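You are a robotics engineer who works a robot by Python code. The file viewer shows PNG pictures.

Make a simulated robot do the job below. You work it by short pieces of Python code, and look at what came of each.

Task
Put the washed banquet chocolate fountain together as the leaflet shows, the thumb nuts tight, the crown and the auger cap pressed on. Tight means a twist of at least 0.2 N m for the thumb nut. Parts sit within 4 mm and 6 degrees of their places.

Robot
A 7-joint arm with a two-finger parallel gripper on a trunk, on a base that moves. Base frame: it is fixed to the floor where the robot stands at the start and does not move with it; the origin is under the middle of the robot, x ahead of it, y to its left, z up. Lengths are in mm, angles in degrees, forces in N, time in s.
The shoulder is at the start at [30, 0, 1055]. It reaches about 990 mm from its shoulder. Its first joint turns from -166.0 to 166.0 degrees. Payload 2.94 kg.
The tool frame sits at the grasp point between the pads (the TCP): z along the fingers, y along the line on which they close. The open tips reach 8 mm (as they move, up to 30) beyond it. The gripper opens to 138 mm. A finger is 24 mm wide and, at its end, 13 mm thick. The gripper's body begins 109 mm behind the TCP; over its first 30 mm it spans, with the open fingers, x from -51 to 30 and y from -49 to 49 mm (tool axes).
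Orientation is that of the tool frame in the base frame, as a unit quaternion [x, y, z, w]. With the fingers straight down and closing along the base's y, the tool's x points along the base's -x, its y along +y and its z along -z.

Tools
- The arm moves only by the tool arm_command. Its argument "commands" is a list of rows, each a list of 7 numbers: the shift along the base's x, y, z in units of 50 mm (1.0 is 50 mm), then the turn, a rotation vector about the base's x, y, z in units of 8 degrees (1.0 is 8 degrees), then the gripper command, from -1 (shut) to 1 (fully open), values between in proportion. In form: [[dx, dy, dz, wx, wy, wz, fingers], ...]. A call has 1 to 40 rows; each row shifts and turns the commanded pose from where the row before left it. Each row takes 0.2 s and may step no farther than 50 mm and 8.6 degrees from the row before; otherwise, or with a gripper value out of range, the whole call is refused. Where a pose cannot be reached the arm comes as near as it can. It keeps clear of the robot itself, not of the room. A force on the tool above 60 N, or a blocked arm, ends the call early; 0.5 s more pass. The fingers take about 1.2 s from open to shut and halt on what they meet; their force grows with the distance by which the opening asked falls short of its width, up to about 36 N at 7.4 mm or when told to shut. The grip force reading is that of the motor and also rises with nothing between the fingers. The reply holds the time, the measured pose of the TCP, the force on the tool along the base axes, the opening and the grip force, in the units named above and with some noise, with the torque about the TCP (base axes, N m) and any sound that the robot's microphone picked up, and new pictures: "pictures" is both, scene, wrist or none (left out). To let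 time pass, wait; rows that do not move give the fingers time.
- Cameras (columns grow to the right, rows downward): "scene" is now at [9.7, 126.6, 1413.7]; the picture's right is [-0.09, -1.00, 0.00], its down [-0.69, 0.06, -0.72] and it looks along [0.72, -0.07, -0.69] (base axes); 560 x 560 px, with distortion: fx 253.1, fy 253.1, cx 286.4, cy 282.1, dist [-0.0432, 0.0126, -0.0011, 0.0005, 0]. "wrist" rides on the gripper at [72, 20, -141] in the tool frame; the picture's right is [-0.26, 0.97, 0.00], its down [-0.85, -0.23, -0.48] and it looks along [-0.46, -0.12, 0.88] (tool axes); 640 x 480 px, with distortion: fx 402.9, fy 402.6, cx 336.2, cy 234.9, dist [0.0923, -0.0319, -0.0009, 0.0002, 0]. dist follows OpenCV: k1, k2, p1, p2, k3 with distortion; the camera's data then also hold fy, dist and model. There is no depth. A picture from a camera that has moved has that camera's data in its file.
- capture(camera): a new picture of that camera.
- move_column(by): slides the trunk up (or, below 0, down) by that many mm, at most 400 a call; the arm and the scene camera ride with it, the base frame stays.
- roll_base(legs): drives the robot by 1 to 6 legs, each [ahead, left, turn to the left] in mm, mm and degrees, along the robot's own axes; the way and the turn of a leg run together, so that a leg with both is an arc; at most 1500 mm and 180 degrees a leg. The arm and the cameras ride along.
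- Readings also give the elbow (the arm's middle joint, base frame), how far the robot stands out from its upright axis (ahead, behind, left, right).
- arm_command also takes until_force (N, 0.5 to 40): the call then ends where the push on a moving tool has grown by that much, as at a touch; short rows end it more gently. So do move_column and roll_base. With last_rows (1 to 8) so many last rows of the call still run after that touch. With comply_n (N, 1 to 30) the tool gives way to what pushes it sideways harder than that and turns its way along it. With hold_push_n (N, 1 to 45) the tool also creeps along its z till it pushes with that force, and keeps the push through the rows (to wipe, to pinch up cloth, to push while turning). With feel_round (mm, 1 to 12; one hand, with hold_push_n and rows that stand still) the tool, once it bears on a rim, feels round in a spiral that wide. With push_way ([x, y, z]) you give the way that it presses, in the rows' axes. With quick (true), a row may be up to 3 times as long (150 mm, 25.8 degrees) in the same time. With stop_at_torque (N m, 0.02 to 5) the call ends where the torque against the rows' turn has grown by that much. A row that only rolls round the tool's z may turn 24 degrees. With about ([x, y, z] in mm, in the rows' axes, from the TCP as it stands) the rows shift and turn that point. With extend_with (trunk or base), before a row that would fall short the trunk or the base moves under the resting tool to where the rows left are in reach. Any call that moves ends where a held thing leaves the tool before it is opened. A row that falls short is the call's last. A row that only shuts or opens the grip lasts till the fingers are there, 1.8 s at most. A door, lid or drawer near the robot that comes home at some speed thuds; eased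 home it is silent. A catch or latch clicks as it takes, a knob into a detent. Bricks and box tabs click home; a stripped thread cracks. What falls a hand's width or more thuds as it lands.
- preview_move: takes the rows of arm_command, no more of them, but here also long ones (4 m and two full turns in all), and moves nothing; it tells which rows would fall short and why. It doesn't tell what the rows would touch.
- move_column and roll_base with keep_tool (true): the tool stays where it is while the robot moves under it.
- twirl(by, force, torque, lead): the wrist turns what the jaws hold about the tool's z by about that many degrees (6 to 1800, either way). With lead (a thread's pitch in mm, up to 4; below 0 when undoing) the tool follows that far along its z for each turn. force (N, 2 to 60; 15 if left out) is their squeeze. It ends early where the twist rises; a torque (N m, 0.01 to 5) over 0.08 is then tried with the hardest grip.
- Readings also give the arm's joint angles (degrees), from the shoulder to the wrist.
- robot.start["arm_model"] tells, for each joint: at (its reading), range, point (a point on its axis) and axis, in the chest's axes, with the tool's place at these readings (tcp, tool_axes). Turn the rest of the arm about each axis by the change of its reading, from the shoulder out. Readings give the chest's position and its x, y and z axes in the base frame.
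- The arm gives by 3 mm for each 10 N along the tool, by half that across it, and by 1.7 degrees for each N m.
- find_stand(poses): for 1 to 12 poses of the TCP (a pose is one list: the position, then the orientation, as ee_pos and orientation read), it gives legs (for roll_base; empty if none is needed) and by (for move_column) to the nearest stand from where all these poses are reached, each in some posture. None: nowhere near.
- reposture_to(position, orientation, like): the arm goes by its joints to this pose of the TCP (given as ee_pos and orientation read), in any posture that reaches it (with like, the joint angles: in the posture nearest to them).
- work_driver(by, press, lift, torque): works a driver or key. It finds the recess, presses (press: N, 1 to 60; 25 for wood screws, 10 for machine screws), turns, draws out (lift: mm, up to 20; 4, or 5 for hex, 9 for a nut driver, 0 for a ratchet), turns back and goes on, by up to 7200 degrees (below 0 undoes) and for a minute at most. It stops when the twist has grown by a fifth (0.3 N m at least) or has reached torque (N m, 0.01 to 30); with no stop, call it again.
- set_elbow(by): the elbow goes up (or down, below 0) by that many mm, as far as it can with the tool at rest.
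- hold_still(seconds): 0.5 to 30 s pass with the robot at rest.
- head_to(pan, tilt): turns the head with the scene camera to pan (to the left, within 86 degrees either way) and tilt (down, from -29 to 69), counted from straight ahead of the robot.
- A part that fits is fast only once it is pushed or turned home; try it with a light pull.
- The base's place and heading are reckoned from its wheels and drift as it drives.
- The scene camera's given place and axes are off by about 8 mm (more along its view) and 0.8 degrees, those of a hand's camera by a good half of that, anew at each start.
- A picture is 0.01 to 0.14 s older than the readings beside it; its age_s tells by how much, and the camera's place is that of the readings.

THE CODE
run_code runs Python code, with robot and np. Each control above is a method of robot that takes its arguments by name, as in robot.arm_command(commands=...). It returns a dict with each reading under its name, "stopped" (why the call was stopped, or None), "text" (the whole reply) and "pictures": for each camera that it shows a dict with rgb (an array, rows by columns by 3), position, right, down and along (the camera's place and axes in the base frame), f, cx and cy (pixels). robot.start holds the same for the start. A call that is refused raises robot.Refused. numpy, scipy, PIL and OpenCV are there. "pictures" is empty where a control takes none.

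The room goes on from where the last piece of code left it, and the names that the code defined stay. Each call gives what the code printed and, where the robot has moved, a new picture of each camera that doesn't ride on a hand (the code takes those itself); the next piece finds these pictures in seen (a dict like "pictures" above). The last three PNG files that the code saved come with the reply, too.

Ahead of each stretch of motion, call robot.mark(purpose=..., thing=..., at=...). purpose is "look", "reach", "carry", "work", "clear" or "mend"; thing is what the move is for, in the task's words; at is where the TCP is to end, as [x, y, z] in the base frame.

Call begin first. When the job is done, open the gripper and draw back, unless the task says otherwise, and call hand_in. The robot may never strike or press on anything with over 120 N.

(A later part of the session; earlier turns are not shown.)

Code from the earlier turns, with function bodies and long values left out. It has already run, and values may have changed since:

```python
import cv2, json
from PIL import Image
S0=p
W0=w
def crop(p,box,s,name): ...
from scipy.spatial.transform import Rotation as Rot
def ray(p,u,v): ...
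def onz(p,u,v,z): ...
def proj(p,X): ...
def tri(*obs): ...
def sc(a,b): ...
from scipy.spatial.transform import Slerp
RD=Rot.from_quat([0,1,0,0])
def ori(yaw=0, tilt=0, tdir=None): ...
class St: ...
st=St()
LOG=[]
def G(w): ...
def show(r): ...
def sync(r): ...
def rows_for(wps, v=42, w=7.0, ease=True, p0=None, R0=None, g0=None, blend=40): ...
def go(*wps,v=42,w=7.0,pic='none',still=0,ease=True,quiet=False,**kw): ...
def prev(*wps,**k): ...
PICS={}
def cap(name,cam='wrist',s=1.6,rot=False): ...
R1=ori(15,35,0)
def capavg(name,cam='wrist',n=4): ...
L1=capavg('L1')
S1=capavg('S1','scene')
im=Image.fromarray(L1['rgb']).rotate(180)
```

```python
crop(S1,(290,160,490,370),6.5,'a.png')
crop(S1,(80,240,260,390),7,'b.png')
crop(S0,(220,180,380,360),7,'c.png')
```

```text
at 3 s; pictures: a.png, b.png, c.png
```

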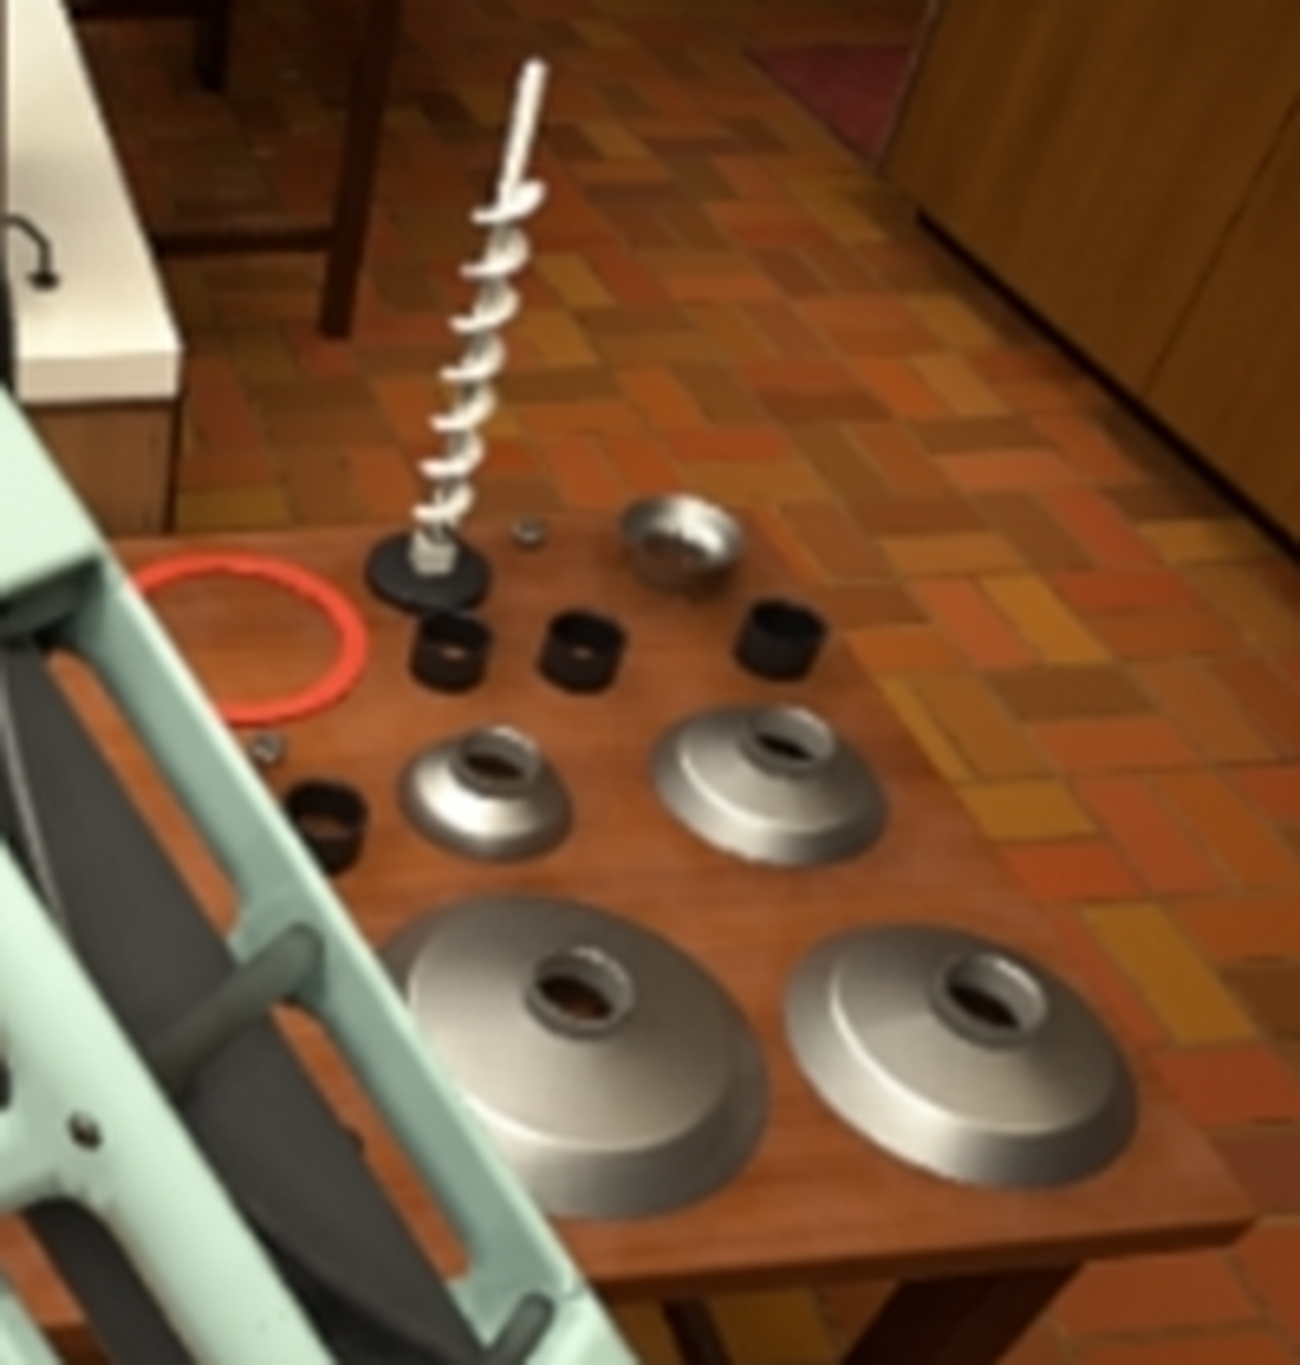

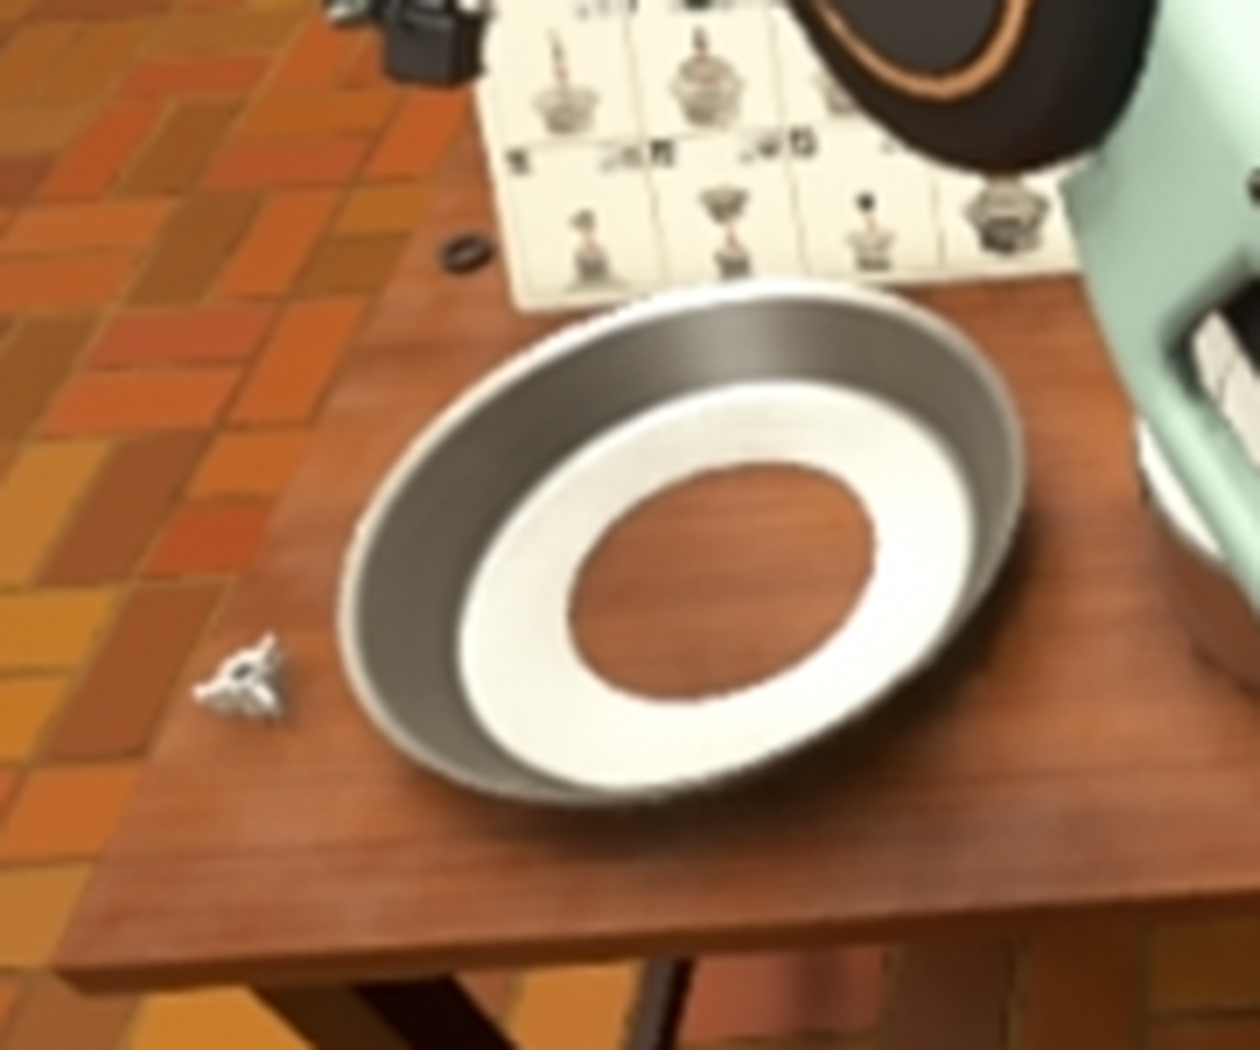

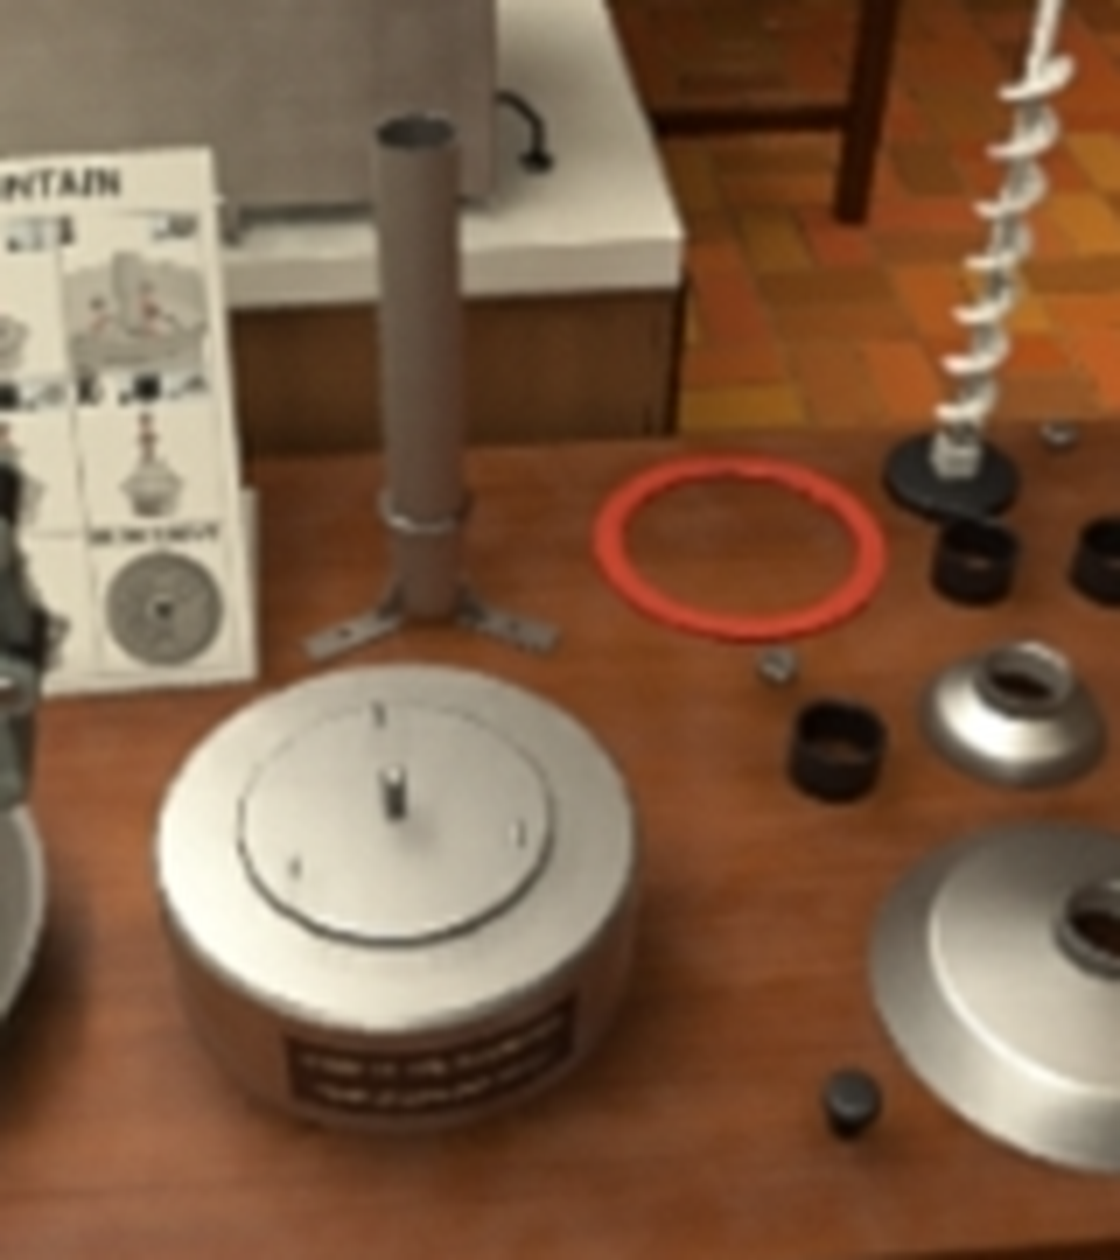

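```python
def zoom(p,c,half=(40,30),s=12,name='a.png',marks=None,grid=10,gain=1.0,gamma=1.0):
    # crop around pixel c, with grid labels in original pixel coords
    x0=int(round(c[0]-half[0]));y0=int(round(c[1]-half[1]));x1=x0+2*half[0];y1=y0+2*half[1]
    a=p['rgb']
    if gamma!=1 or gain!=1: a=(np.clip((a/255.)**gamma*gain,0,1)*255).astype(np.uint8)
    im=np.array(Image.fromarray(a).crop((x0,y0,x1,y1)).resize(((x1-x0)*s,(y1-y0)*s),Image.BICUBIC))
    f=lambda u,v:(int(round((u-x0+.5)*s-.5)),int(round((v-y0+.5)*s-.5)))
    if grid:
        for u in range((x0//grid+1)*grid,x1,grid):
            X=f(u,0)[0];cv2.line(im,(X,0),(X,8),(255,255,0),1);cv2.putText(im,str(u),(X-12,20),0,.4,(255,255,0),1)
            for v in range((y0//grid+1)*grid,y1,grid): cv2.circle(im,f(u,v),1,(0,255,255),-1)
        for v in range((y0//grid+1)*grid,y1,grid):
            Y=f(0,v)[1];cv2.line(im,(0,Y),(8,Y),(255,255,0),1);cv2.putText(im,str(v),(10,Y+4),0,.4,(255,255,0),1)
    if marks is not None:
        for m in marks:
            m=np.atleast_2d(m)
            if len(m)>8: cv2.polylines(im,[np.array([f(*q) for q in m],np.int32)],False,(0,255,0),1,cv2.LINE_AA)
            else:
                for q in m: cv2.drawMarker(im,f(*q),(255,0,255),cv2.MARKER_CROSS,9,1)
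    if name: Image.fromarray(im).save(name)
    return im
def mosaic(ims,name,cols=2):
    h=max(i.shape[0] for i in ims);w=max(i.shape[1] for i in ims);rows=(len(ims)+cols-1)//cols
    M=np.zeros((rows*(h+4),cols*(w+4),3),np.uint8)
    for k,i in enumerate(ims): M[(k//cols)*(h+4):(k//cols)*(h+4)+i.shape[0],(k%cols)*(w+4):(k%cols)*(w+4)+i.shape[1]]=i
    Image.fromarray(M).save(name)
def l1(a,b): return (639-((a+.5)/2.2-.5),479-((b+.5)/2.2-.5))
print('BR',tri((L1,*l1(1157,991)),(W0,352,358)))
print('BL',tri((L1,*l1(227,986)),(W0,593,315)))
print('washer',tri((L1,*l1(182,884)),(W0,621,333)))
print('above c',tri((L1,*l1(1041,884)),(W0,382,378.5)))
print('foot hole',tri((L1,*l1(1239,931)),(W0,327,377)))
mosaic([zoom(W0,(615,330),name=None,s=8),zoom(L1,l1(182,900),name=None,s=8),zoom(W0,(330,375),name=None,s=8),zoom(L1,l1(1200,950),name=None,s=8)],'a.png')
print(robot.find_stand(poses=[[880,665,690,0,1,0,0],[600,100,800,0,1,0,0],[900,-130,690,0,1,0,0],[600,100,1200,0,1,0,0]]))
```

```text
BR (array([804.8, 193.2, 693.1]), [1.1, 1.1])
BL (array([784.6, 608.5, 720. ]), [2.6, 2.6])
washer (array([840.5, 655.2, 717.4]), [3.9, 3.9])
above c (array([831.9, 241.4, 729.1]), [1.0, 1.0])
foot hole (array([843.4, 133. , 688.9]), [1.9, 1.9])
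{'stopped': None, 'text': 'legs: None\nby: None', 'legs': None, 'by': None, 'pictures': {}}
at 3 s; pictures: scene, a.png
```

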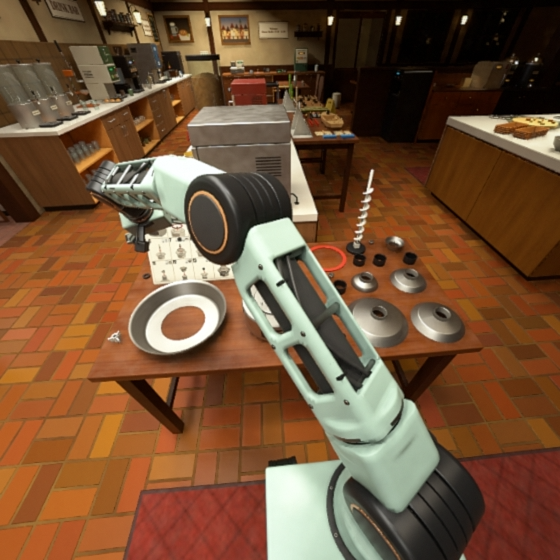

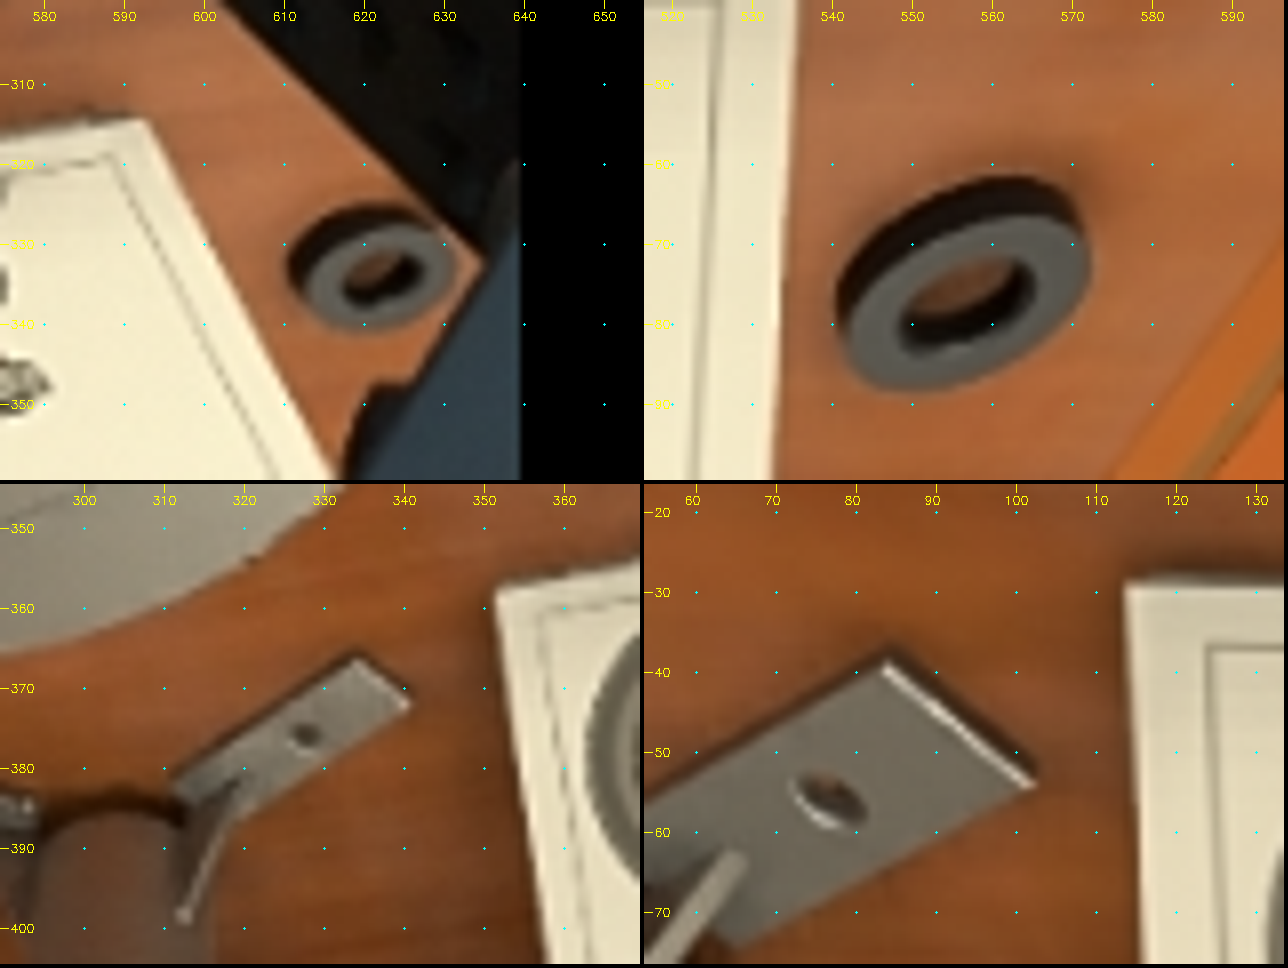

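```python
for z in (800,850,900): print(z,onz(S1,266,467,z).round(0),onz(S1,340,459,z).round(0),onz(S1,268,555,z).round(0))
for z in (0,100,200,300): print('blk',z,onz(S1,269,461,z).round(0),onz(S1,296,457,z).round(0),'wheel',onz(W0,90,55,z).round(0),onz(W0,235,20,z).round(0))
print('carpet',onz(S1,142,491,0).round(0),onz(S1,555,448,0).round(0))
crop(S1,(200,380,560,560),3.5,'a.png')
crop(W0,(0,0,320,120),4,'b.png')
crop(S0,(0,20,260,320),4.5,'c.png')
AM=robot.start['arm_model']
q0=np.array(AM['at']);JP=np.array(AM['point'],float);JA=np.array(AM['axis'],float);JA/=np.linalg.norm(JA,axis=1)[:,None];JR=np.array(AM['range'])
def fk(q,full=False):
    R=np.eye(3);t=np.zeros(3);pts=[];axs=[]
    for i in range(7):
        pts.append(R@JP[i]+t);axs.append(R@JA[i])
        Ri=Rot.from_rotvec(JA[i]*np.radians(q[i]-q0[i])).as_matrix()
        t=t+R@(JP[i]-Ri@JP[i]);R=R@Ri
    p=R@np.array(AM['tcp'])+t;Rt=R@np.array(AM['tool_axes']).T
    return (p,Rt,np.array(pts),np.array(axs)) if full else (p,Rt)
r=st.r;p_,R_=fk(r['joint angles']);print(p_+r['chest position'],r['ee_pos'],r['chest position'],r['stands out'])
```

```text
800 [118. 158. 800.] [117.   6. 800.] [ -7. 159. 800.]
850 [109. 155. 850.] [108.  16. 850.] [ -5. 157. 850.]
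900 [100. 153. 900.] [100.  26. 900.] [ -4. 154. 900.]
blk 0 [281. 184.   0.] [286.  55.   0.] wheel [ 178. -375.    0.] [196.  44.   0.]
blk 100 [262. 180. 100.] [266.  60. 100.] wheel [ 184. -320.  100.] [200.  66. 100.]
blk 200 [243. 176. 200.] [247.  65. 200.] wheel [ 189. -266.  200.] [204.  87. 200.]
blk 300 [224. 172. 300.] [227.  70. 300.] wheel [ 194. -211.  300.] [208. 108. 300.]
carpet [215. 749.   0.] [  190. -1211.     0.]
[ 658.64753362  420.8237708  1000.68231526] [658.8, 421.1, 1001.2] [0.6, -0.2, 1055.3] [690.0, 283.0, 512.0, 283.0]
at 3 s; pictures: a.png, b.png, c.png
```

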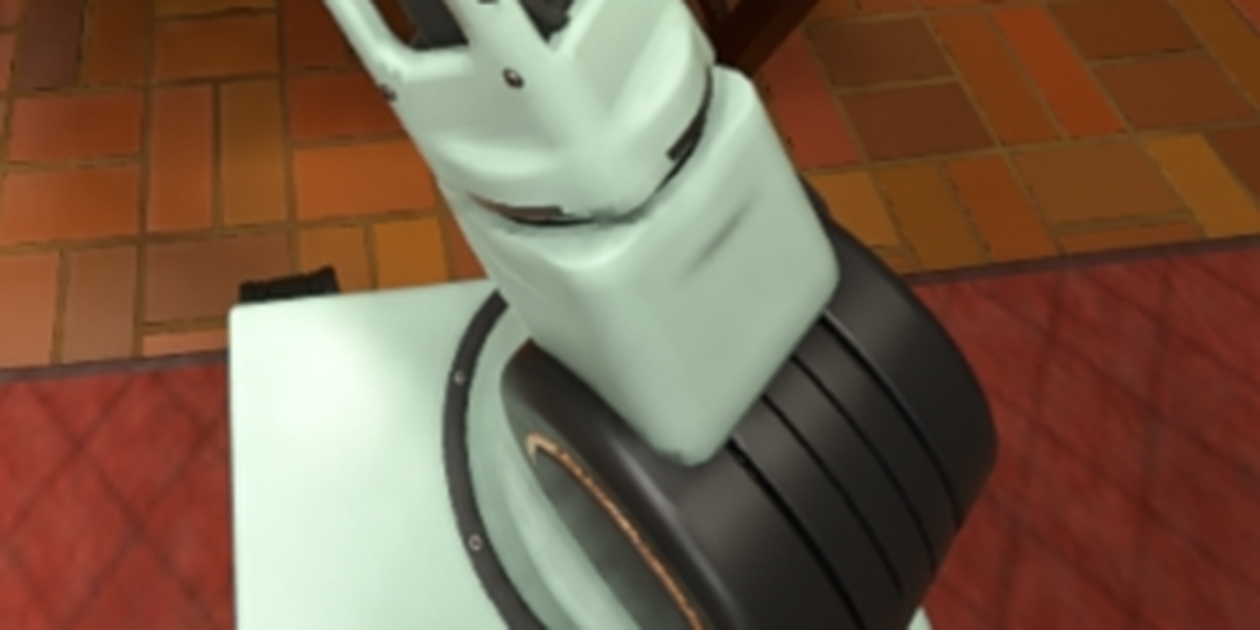

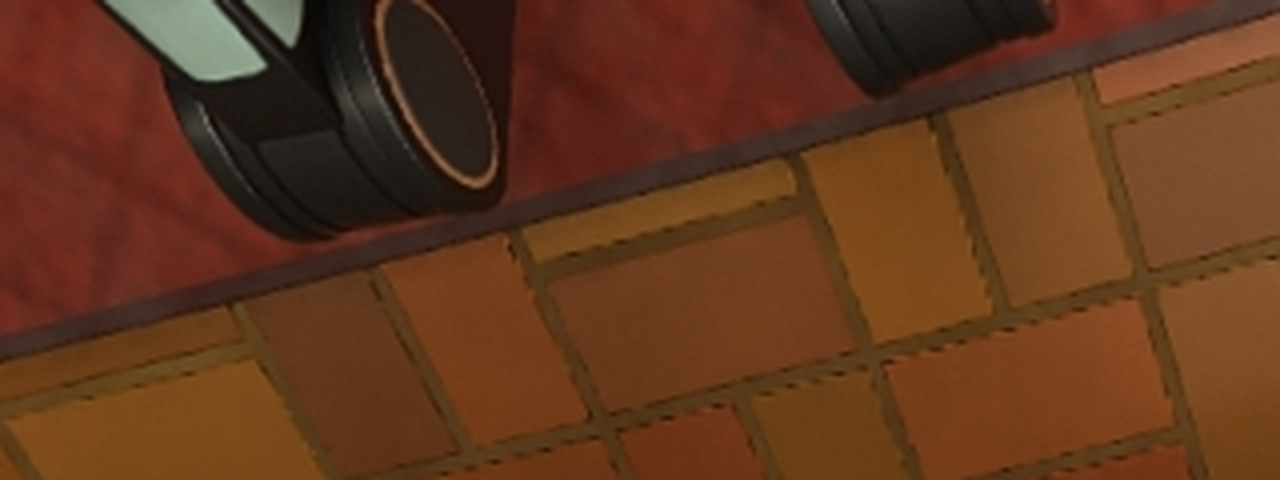

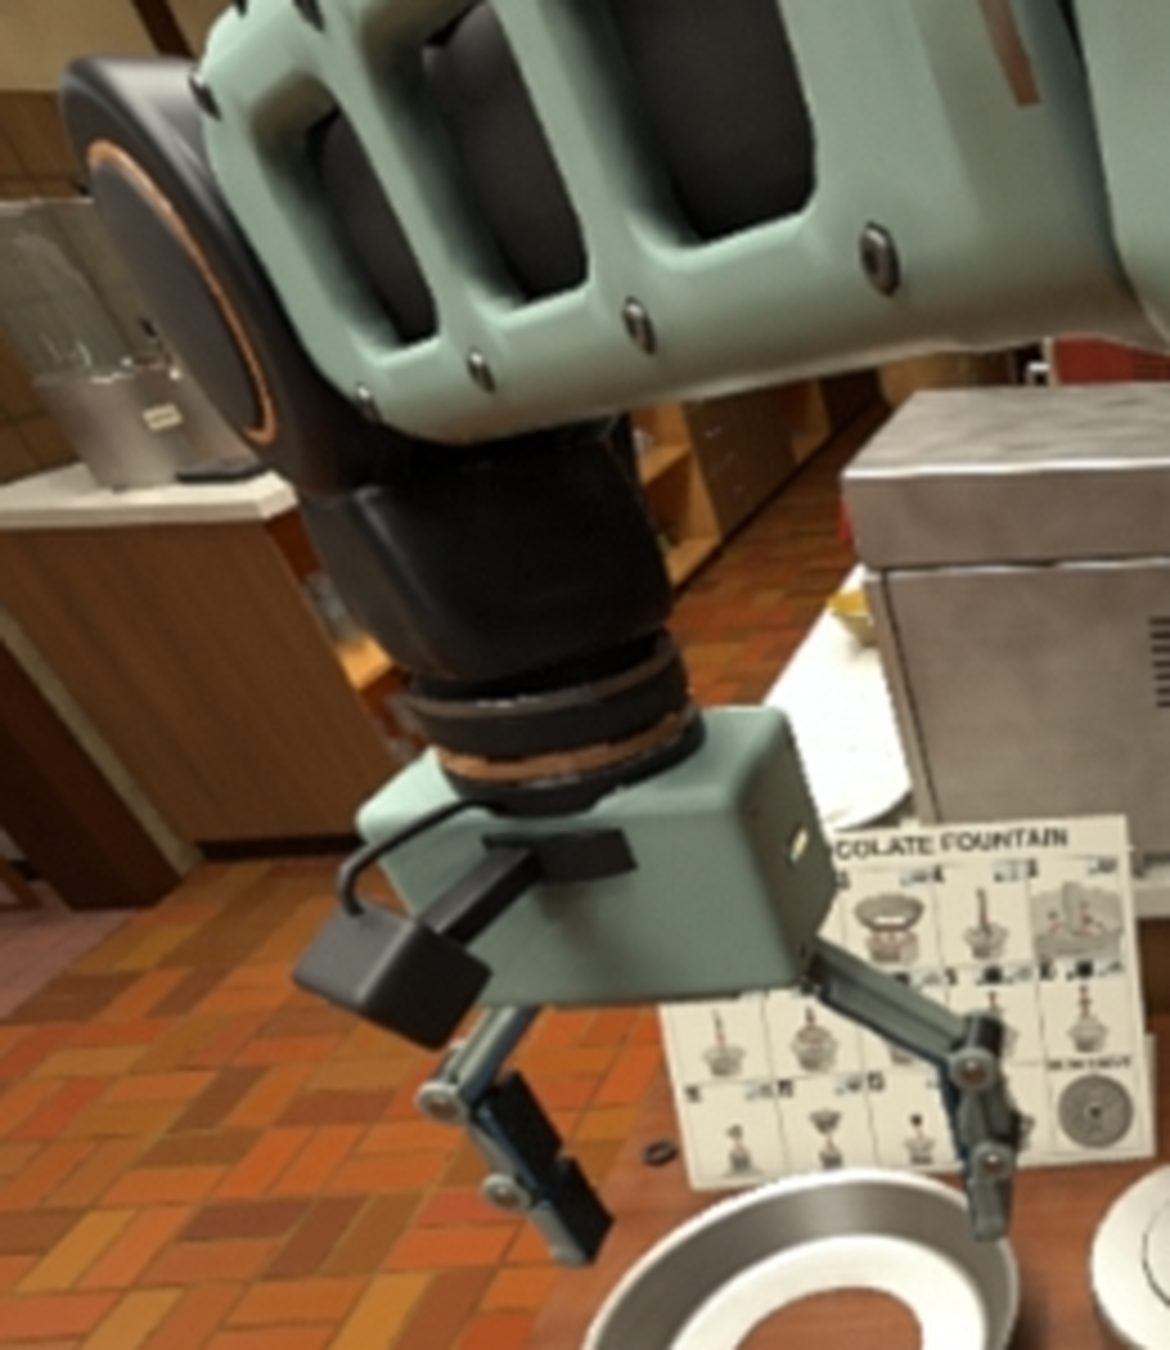

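```python
from scipy.optimize import least_squares
cs=[l1(227,986),l1(1157,991),l1(254,335)]
def leaf(x):
    bx,by,psi,lean,Wd,H=x
    e1=np.array([np.sin(psi),-np.cos(psi),0]);e2=np.array([np.cos(psi)*np.sin(lean),np.sin(psi)*np.sin(lean),np.cos(lean)])
    o=np.array([bx,by,703.]);return np.array([o,o+Wd*e1,o+H*e2,o+H*e2+Wd*e1])
def res(x):
    L=leaf(x)
    return np.concatenate([(proj(L1,L[:3])-cs).ravel(),(proj(W0,L[:2])-[[593,314.5],[351.5,358]]).ravel()*.3,(proj(S0,L[[0,1,3]])-[sc(258,470),sc(618,443),sc(596,180)]).ravel()*.3])
s=least_squares(res,[800,612,0,.3,420,300]);print(s.x,np.degrees(s.x[2:4]),leaf(s.x).round(0),s.fun.round(1))
print(onz(L1,557,77.5,708),onz(W0,622.3,334.3,708))
def ik(p,R,chest,qi,it=200):
    q=np.array(qi,float);p=np.array(p,float)-chest;Rm=R.as_matrix()
    for k in range(it):
        pp,RR,pts,axs=fk(q,True)
        e=np.concatenate([(p-pp)/300,Rot.from_matrix(Rm@RR.T).as_rotvec()])
        if np.linalg.norm(e)<1e-4: break
        J=np.concatenate([np.cross(axs,pp-pts).T/300,axs.T])
        dq=J.T@np.linalg.solve(J@J.T+1e-3*np.eye(6),e)
        dq*=min(1,.25/np.abs(dq).max())
        q=np.clip(q+np.degrees(dq),JR[:,0],JR[:,1])
    return q.round(0),round(float(np.linalg.norm(e)*300),1)
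def wd(p,R,chest):
    w=np.array(p)-272*R.as_matrix()[:,2]-chest-[30,0,0];return w.round(0),round(np.linalg.norm(w))
for ch in ([140,350,1055],[140,400,1055]):
  for nm,R in (('t35',ori(0,35)),('t25',ori(0,25)),('v',ori(-90,0))):
    print(ch,nm,wd([850,660,730],R,np.array(ch)),ik([850,660,730],R,np.array(ch),st.r['joint angles']))
```

```text
[ 7.98435371e+02  6.20415787e+02 -5.12644882e-03  5.28395790e-01
  4.20936749e+02  3.02139307e+02] [-0.29372388 30.2748487 ] [[798. 620. 703.]
 [796. 199. 703.]
 [951. 620. 964.]
 [949. 199. 964.]] [-0.3 -0.1 -0.3  0.2 -0.   0.   1.1 -0.3  0.9 -0.2 -1.4 -0.1 -1.5  0.4
 -1.3  0.2]
[852.38523839 666.48991179 708.        ] [850.68348279 658.81731251 708.        ]
[140, 350, 1055] t35 (array([ 524.,  310., -102.]), 617) (array([-29.,  65.,   3.,  71., -57.,  23.,  79.]), 0.0)
[140, 350, 1055] t25 (array([565., 310., -78.]), 649) (array([-21.,  68.,  16.,  60., -45.,  37.,  57.]), 0.0)
[140, 350, 1055] v (array([680., 310., -53.]), 749) (array([-22.,  87.,  20.,  16., -21.,  77., 117.]), 33.1)
[140, 400, 1055] t35 (array([ 524.,  260., -102.]), 594) (array([-27.,  61.,  -1.,  78., -60.,  16.,  81.]), 0.0)
[140, 400, 1055] t25 (array([565., 260., -78.]), 627) (array([-16.,  65.,  15.,  68., -46.,  32.,  56.]), 0.0)
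[140, 400, 1055] v (array([680., 260., -53.]), 730) (array([-18.,  83.,  16.,  24., -17.,  73., 114.]), 13.9)
at 3 s; pictures: none, as the robot has not moved
```

```python
robot.mark(purpose='reach',thing='shaft seal',at=[852,665,730])
r=robot.roll_base(legs=[[140,430,0]]);show(r);sync(r)
print(r['robot x, y, heading'],r['chest position'],r['stands out'])
S2=capavg('S2','scene');W2=capavg('W2')
Image.fromarray(W2['rgb']).rotate(180).resize((1280,960)).save('w.png')
crop(S2,(150,150,560,420),3.4,'a.png')
```

```text
t 6.9 stop None | p [796.4, 838.0, 999.8] z [ 0.573  0.005 -0.819] yaw 12.9 | F [-0.6, 0.6, -0.3] T [-0.02, -0.02, 0.03] | w 138.0 gf 0.2 | J [-32.1, 47.9, 19.6, 57.7, -46.1, 56.3, 46.8]
[142.2, 417.3, 0.3] [138.2, 414.8, 1054.9] [691.0, 283.0, 511.0, 283.0]
at 7 s; pictures: scene, w.png, a.png
```

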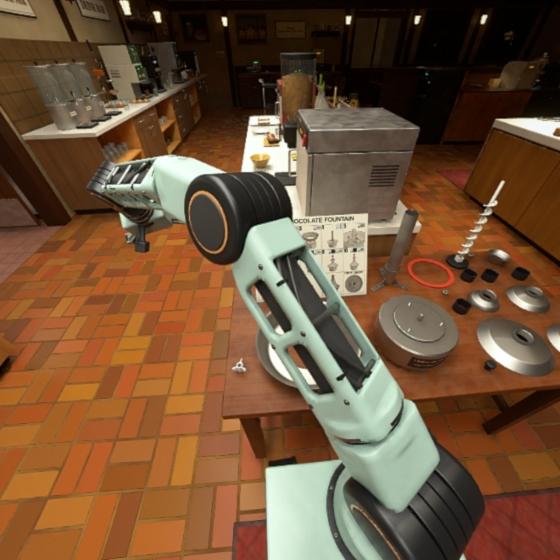

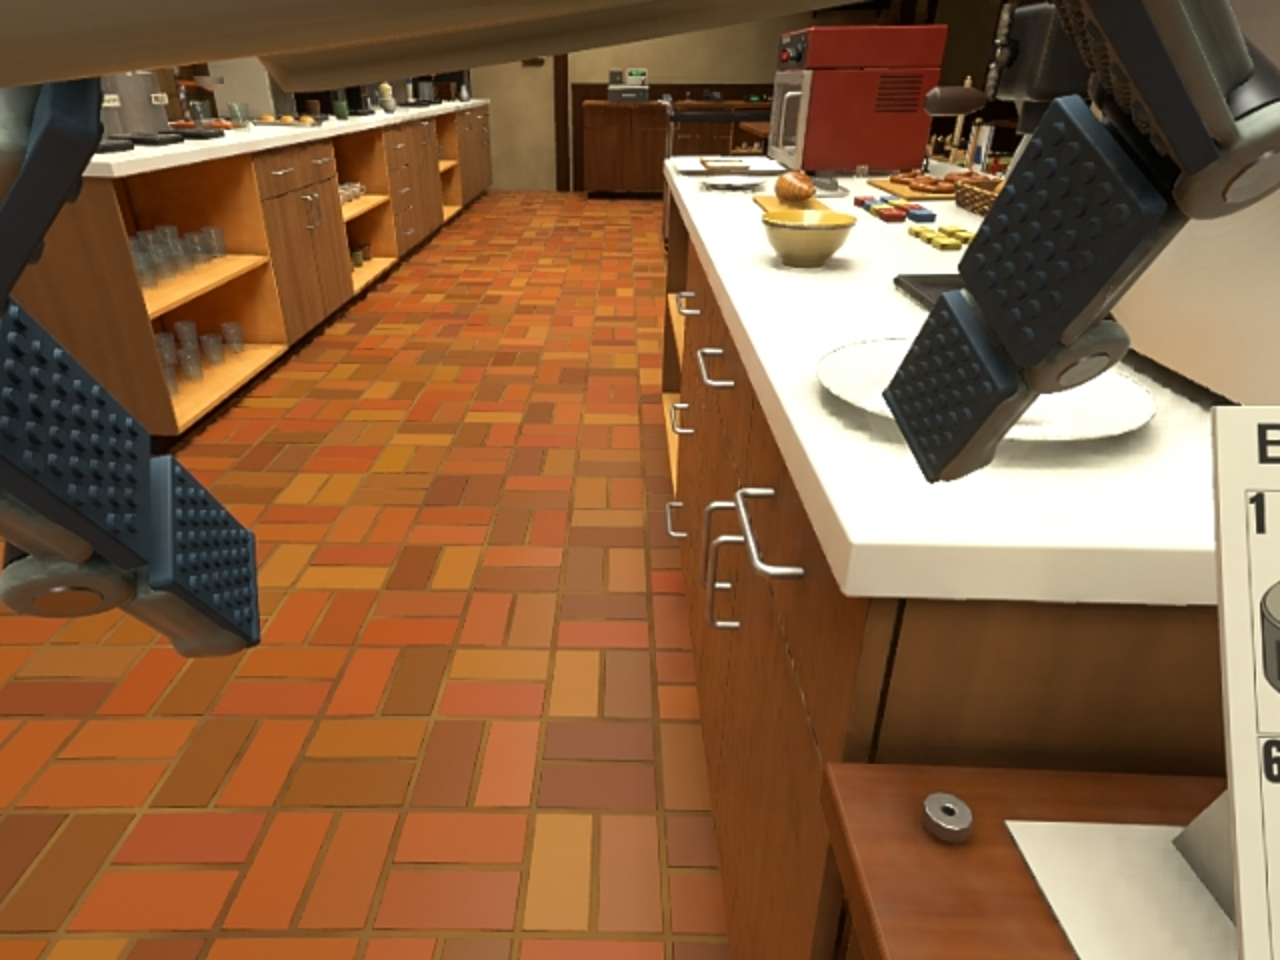

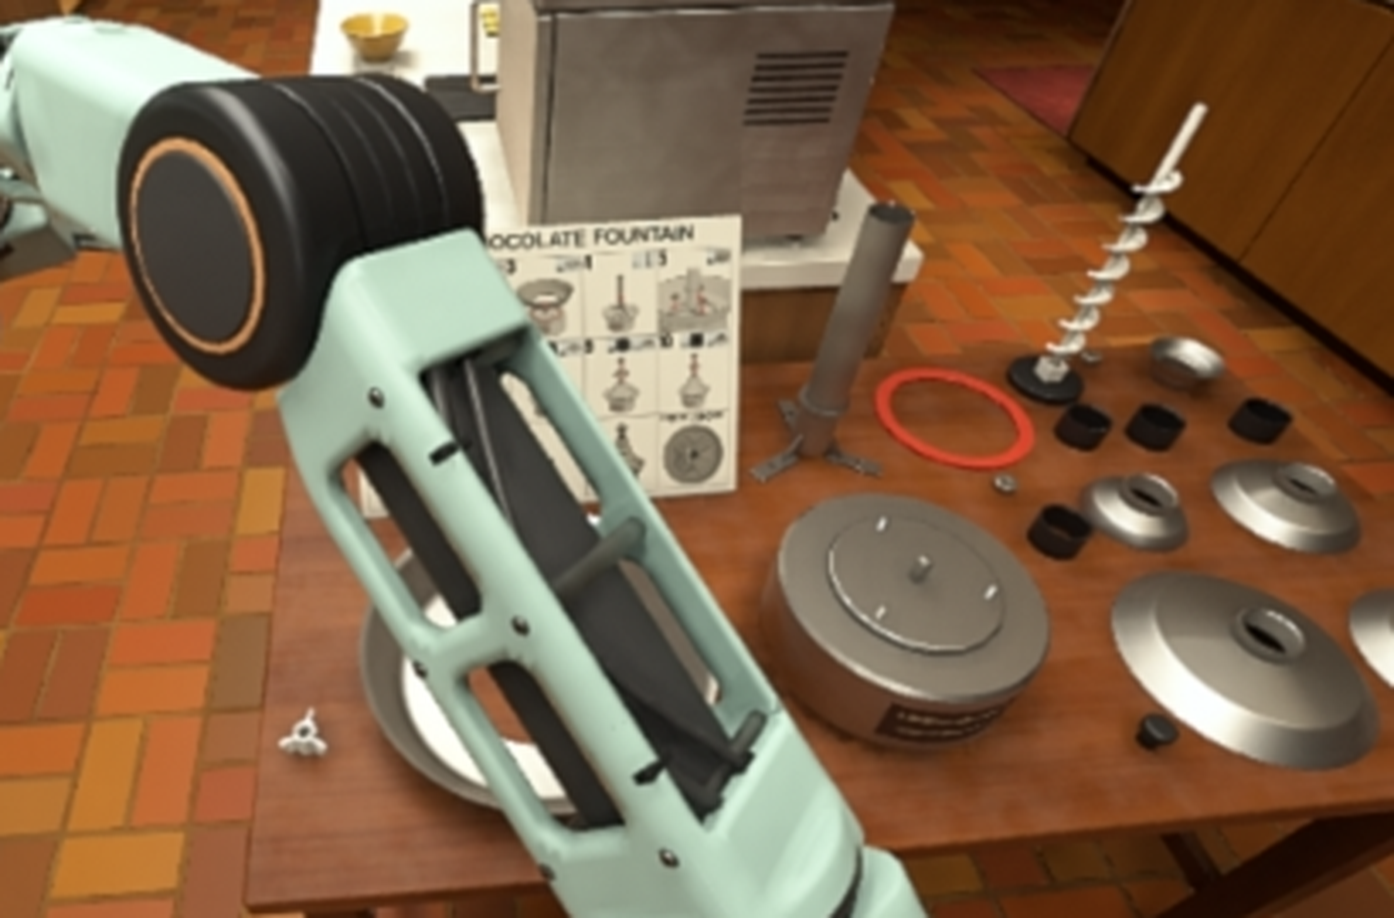

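```python
def w2(a,b): return (639-((a+.5)/2-.5),479-((b+.5)/2-.5))
print('nut3',onz(W2,*w2(948,808),712))
Rs=ori(-30,25)
zs=Rs.as_matrix()[:,2]
pre=np.array([852,665,728])-zs*100
print(pre)
robot.mark(purpose='reach',thing='shaft seal',at=pre.tolist())
r=go((pre,Rs,46),still=1)
A1=capavg('A1')
Image.fromarray(A1['rgb']).resize((1280,960),Image.LANCZOS).save('w.png')
```

```text
nut3 [981.36894737 652.27381648 712.        ]
[815.40018492 686.13091309 818.6307787 ]
t 9.2 stop None | p [815.2, 688.0, 819.6] z [ 0.365 -0.214 -0.906] yaw -30.2 | F [-0.5, 0.2, -0.3] T [-0.03, 0.04, 0.01] | w 45.9 gf 0.1 | J [-26.6, 57.9, 8.0, 63.6, -37.3, 52.0, 82.4]
   >> ["joints allow a turn about the tool's z of: [130.0, -260.0]"]
at 9 s; pictures: scene, w.png
```

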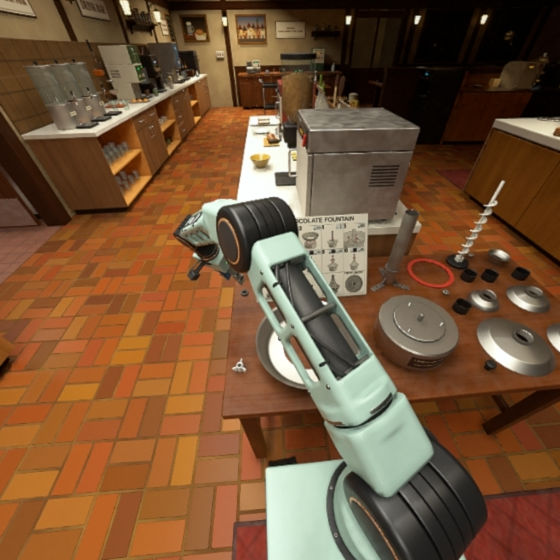

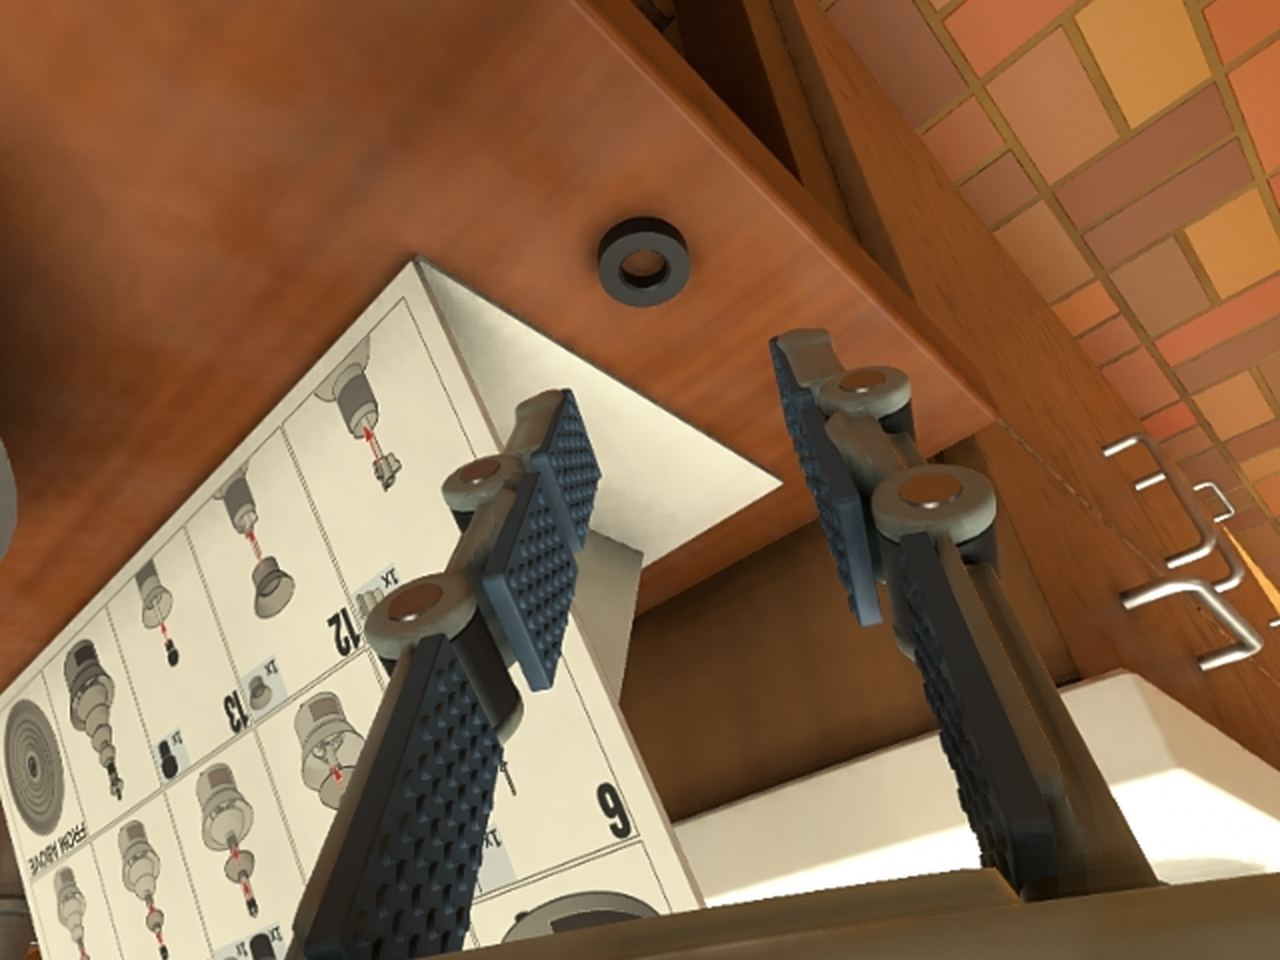

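```python
mosaic([zoom(A1,(280,235),(35,50),8,None,gamma=.6),zoom(A1,(405,205),(35,50),8,None,gamma=.6)],'a.png')
mosaic([zoom(L1,(170,275),(45,55),7,None,gamma=.6),zoom(L1,(540,205),(45,55),7,None,gamma=.6)],'b.png')
mosaic([zoom(A1,(270,310),(40,45),8,None,gamma=.6),zoom(A1,(425,275),(40,45),8,None,gamma=.6),zoom(A1,(322,131),(40,30),8,None,gamma=.6),zoom(A1,(209,131),(40,30),8,None,gamma=.6)],'c.png')
```

```text
at 9 s; pictures: a.png, b.png, c.png
```

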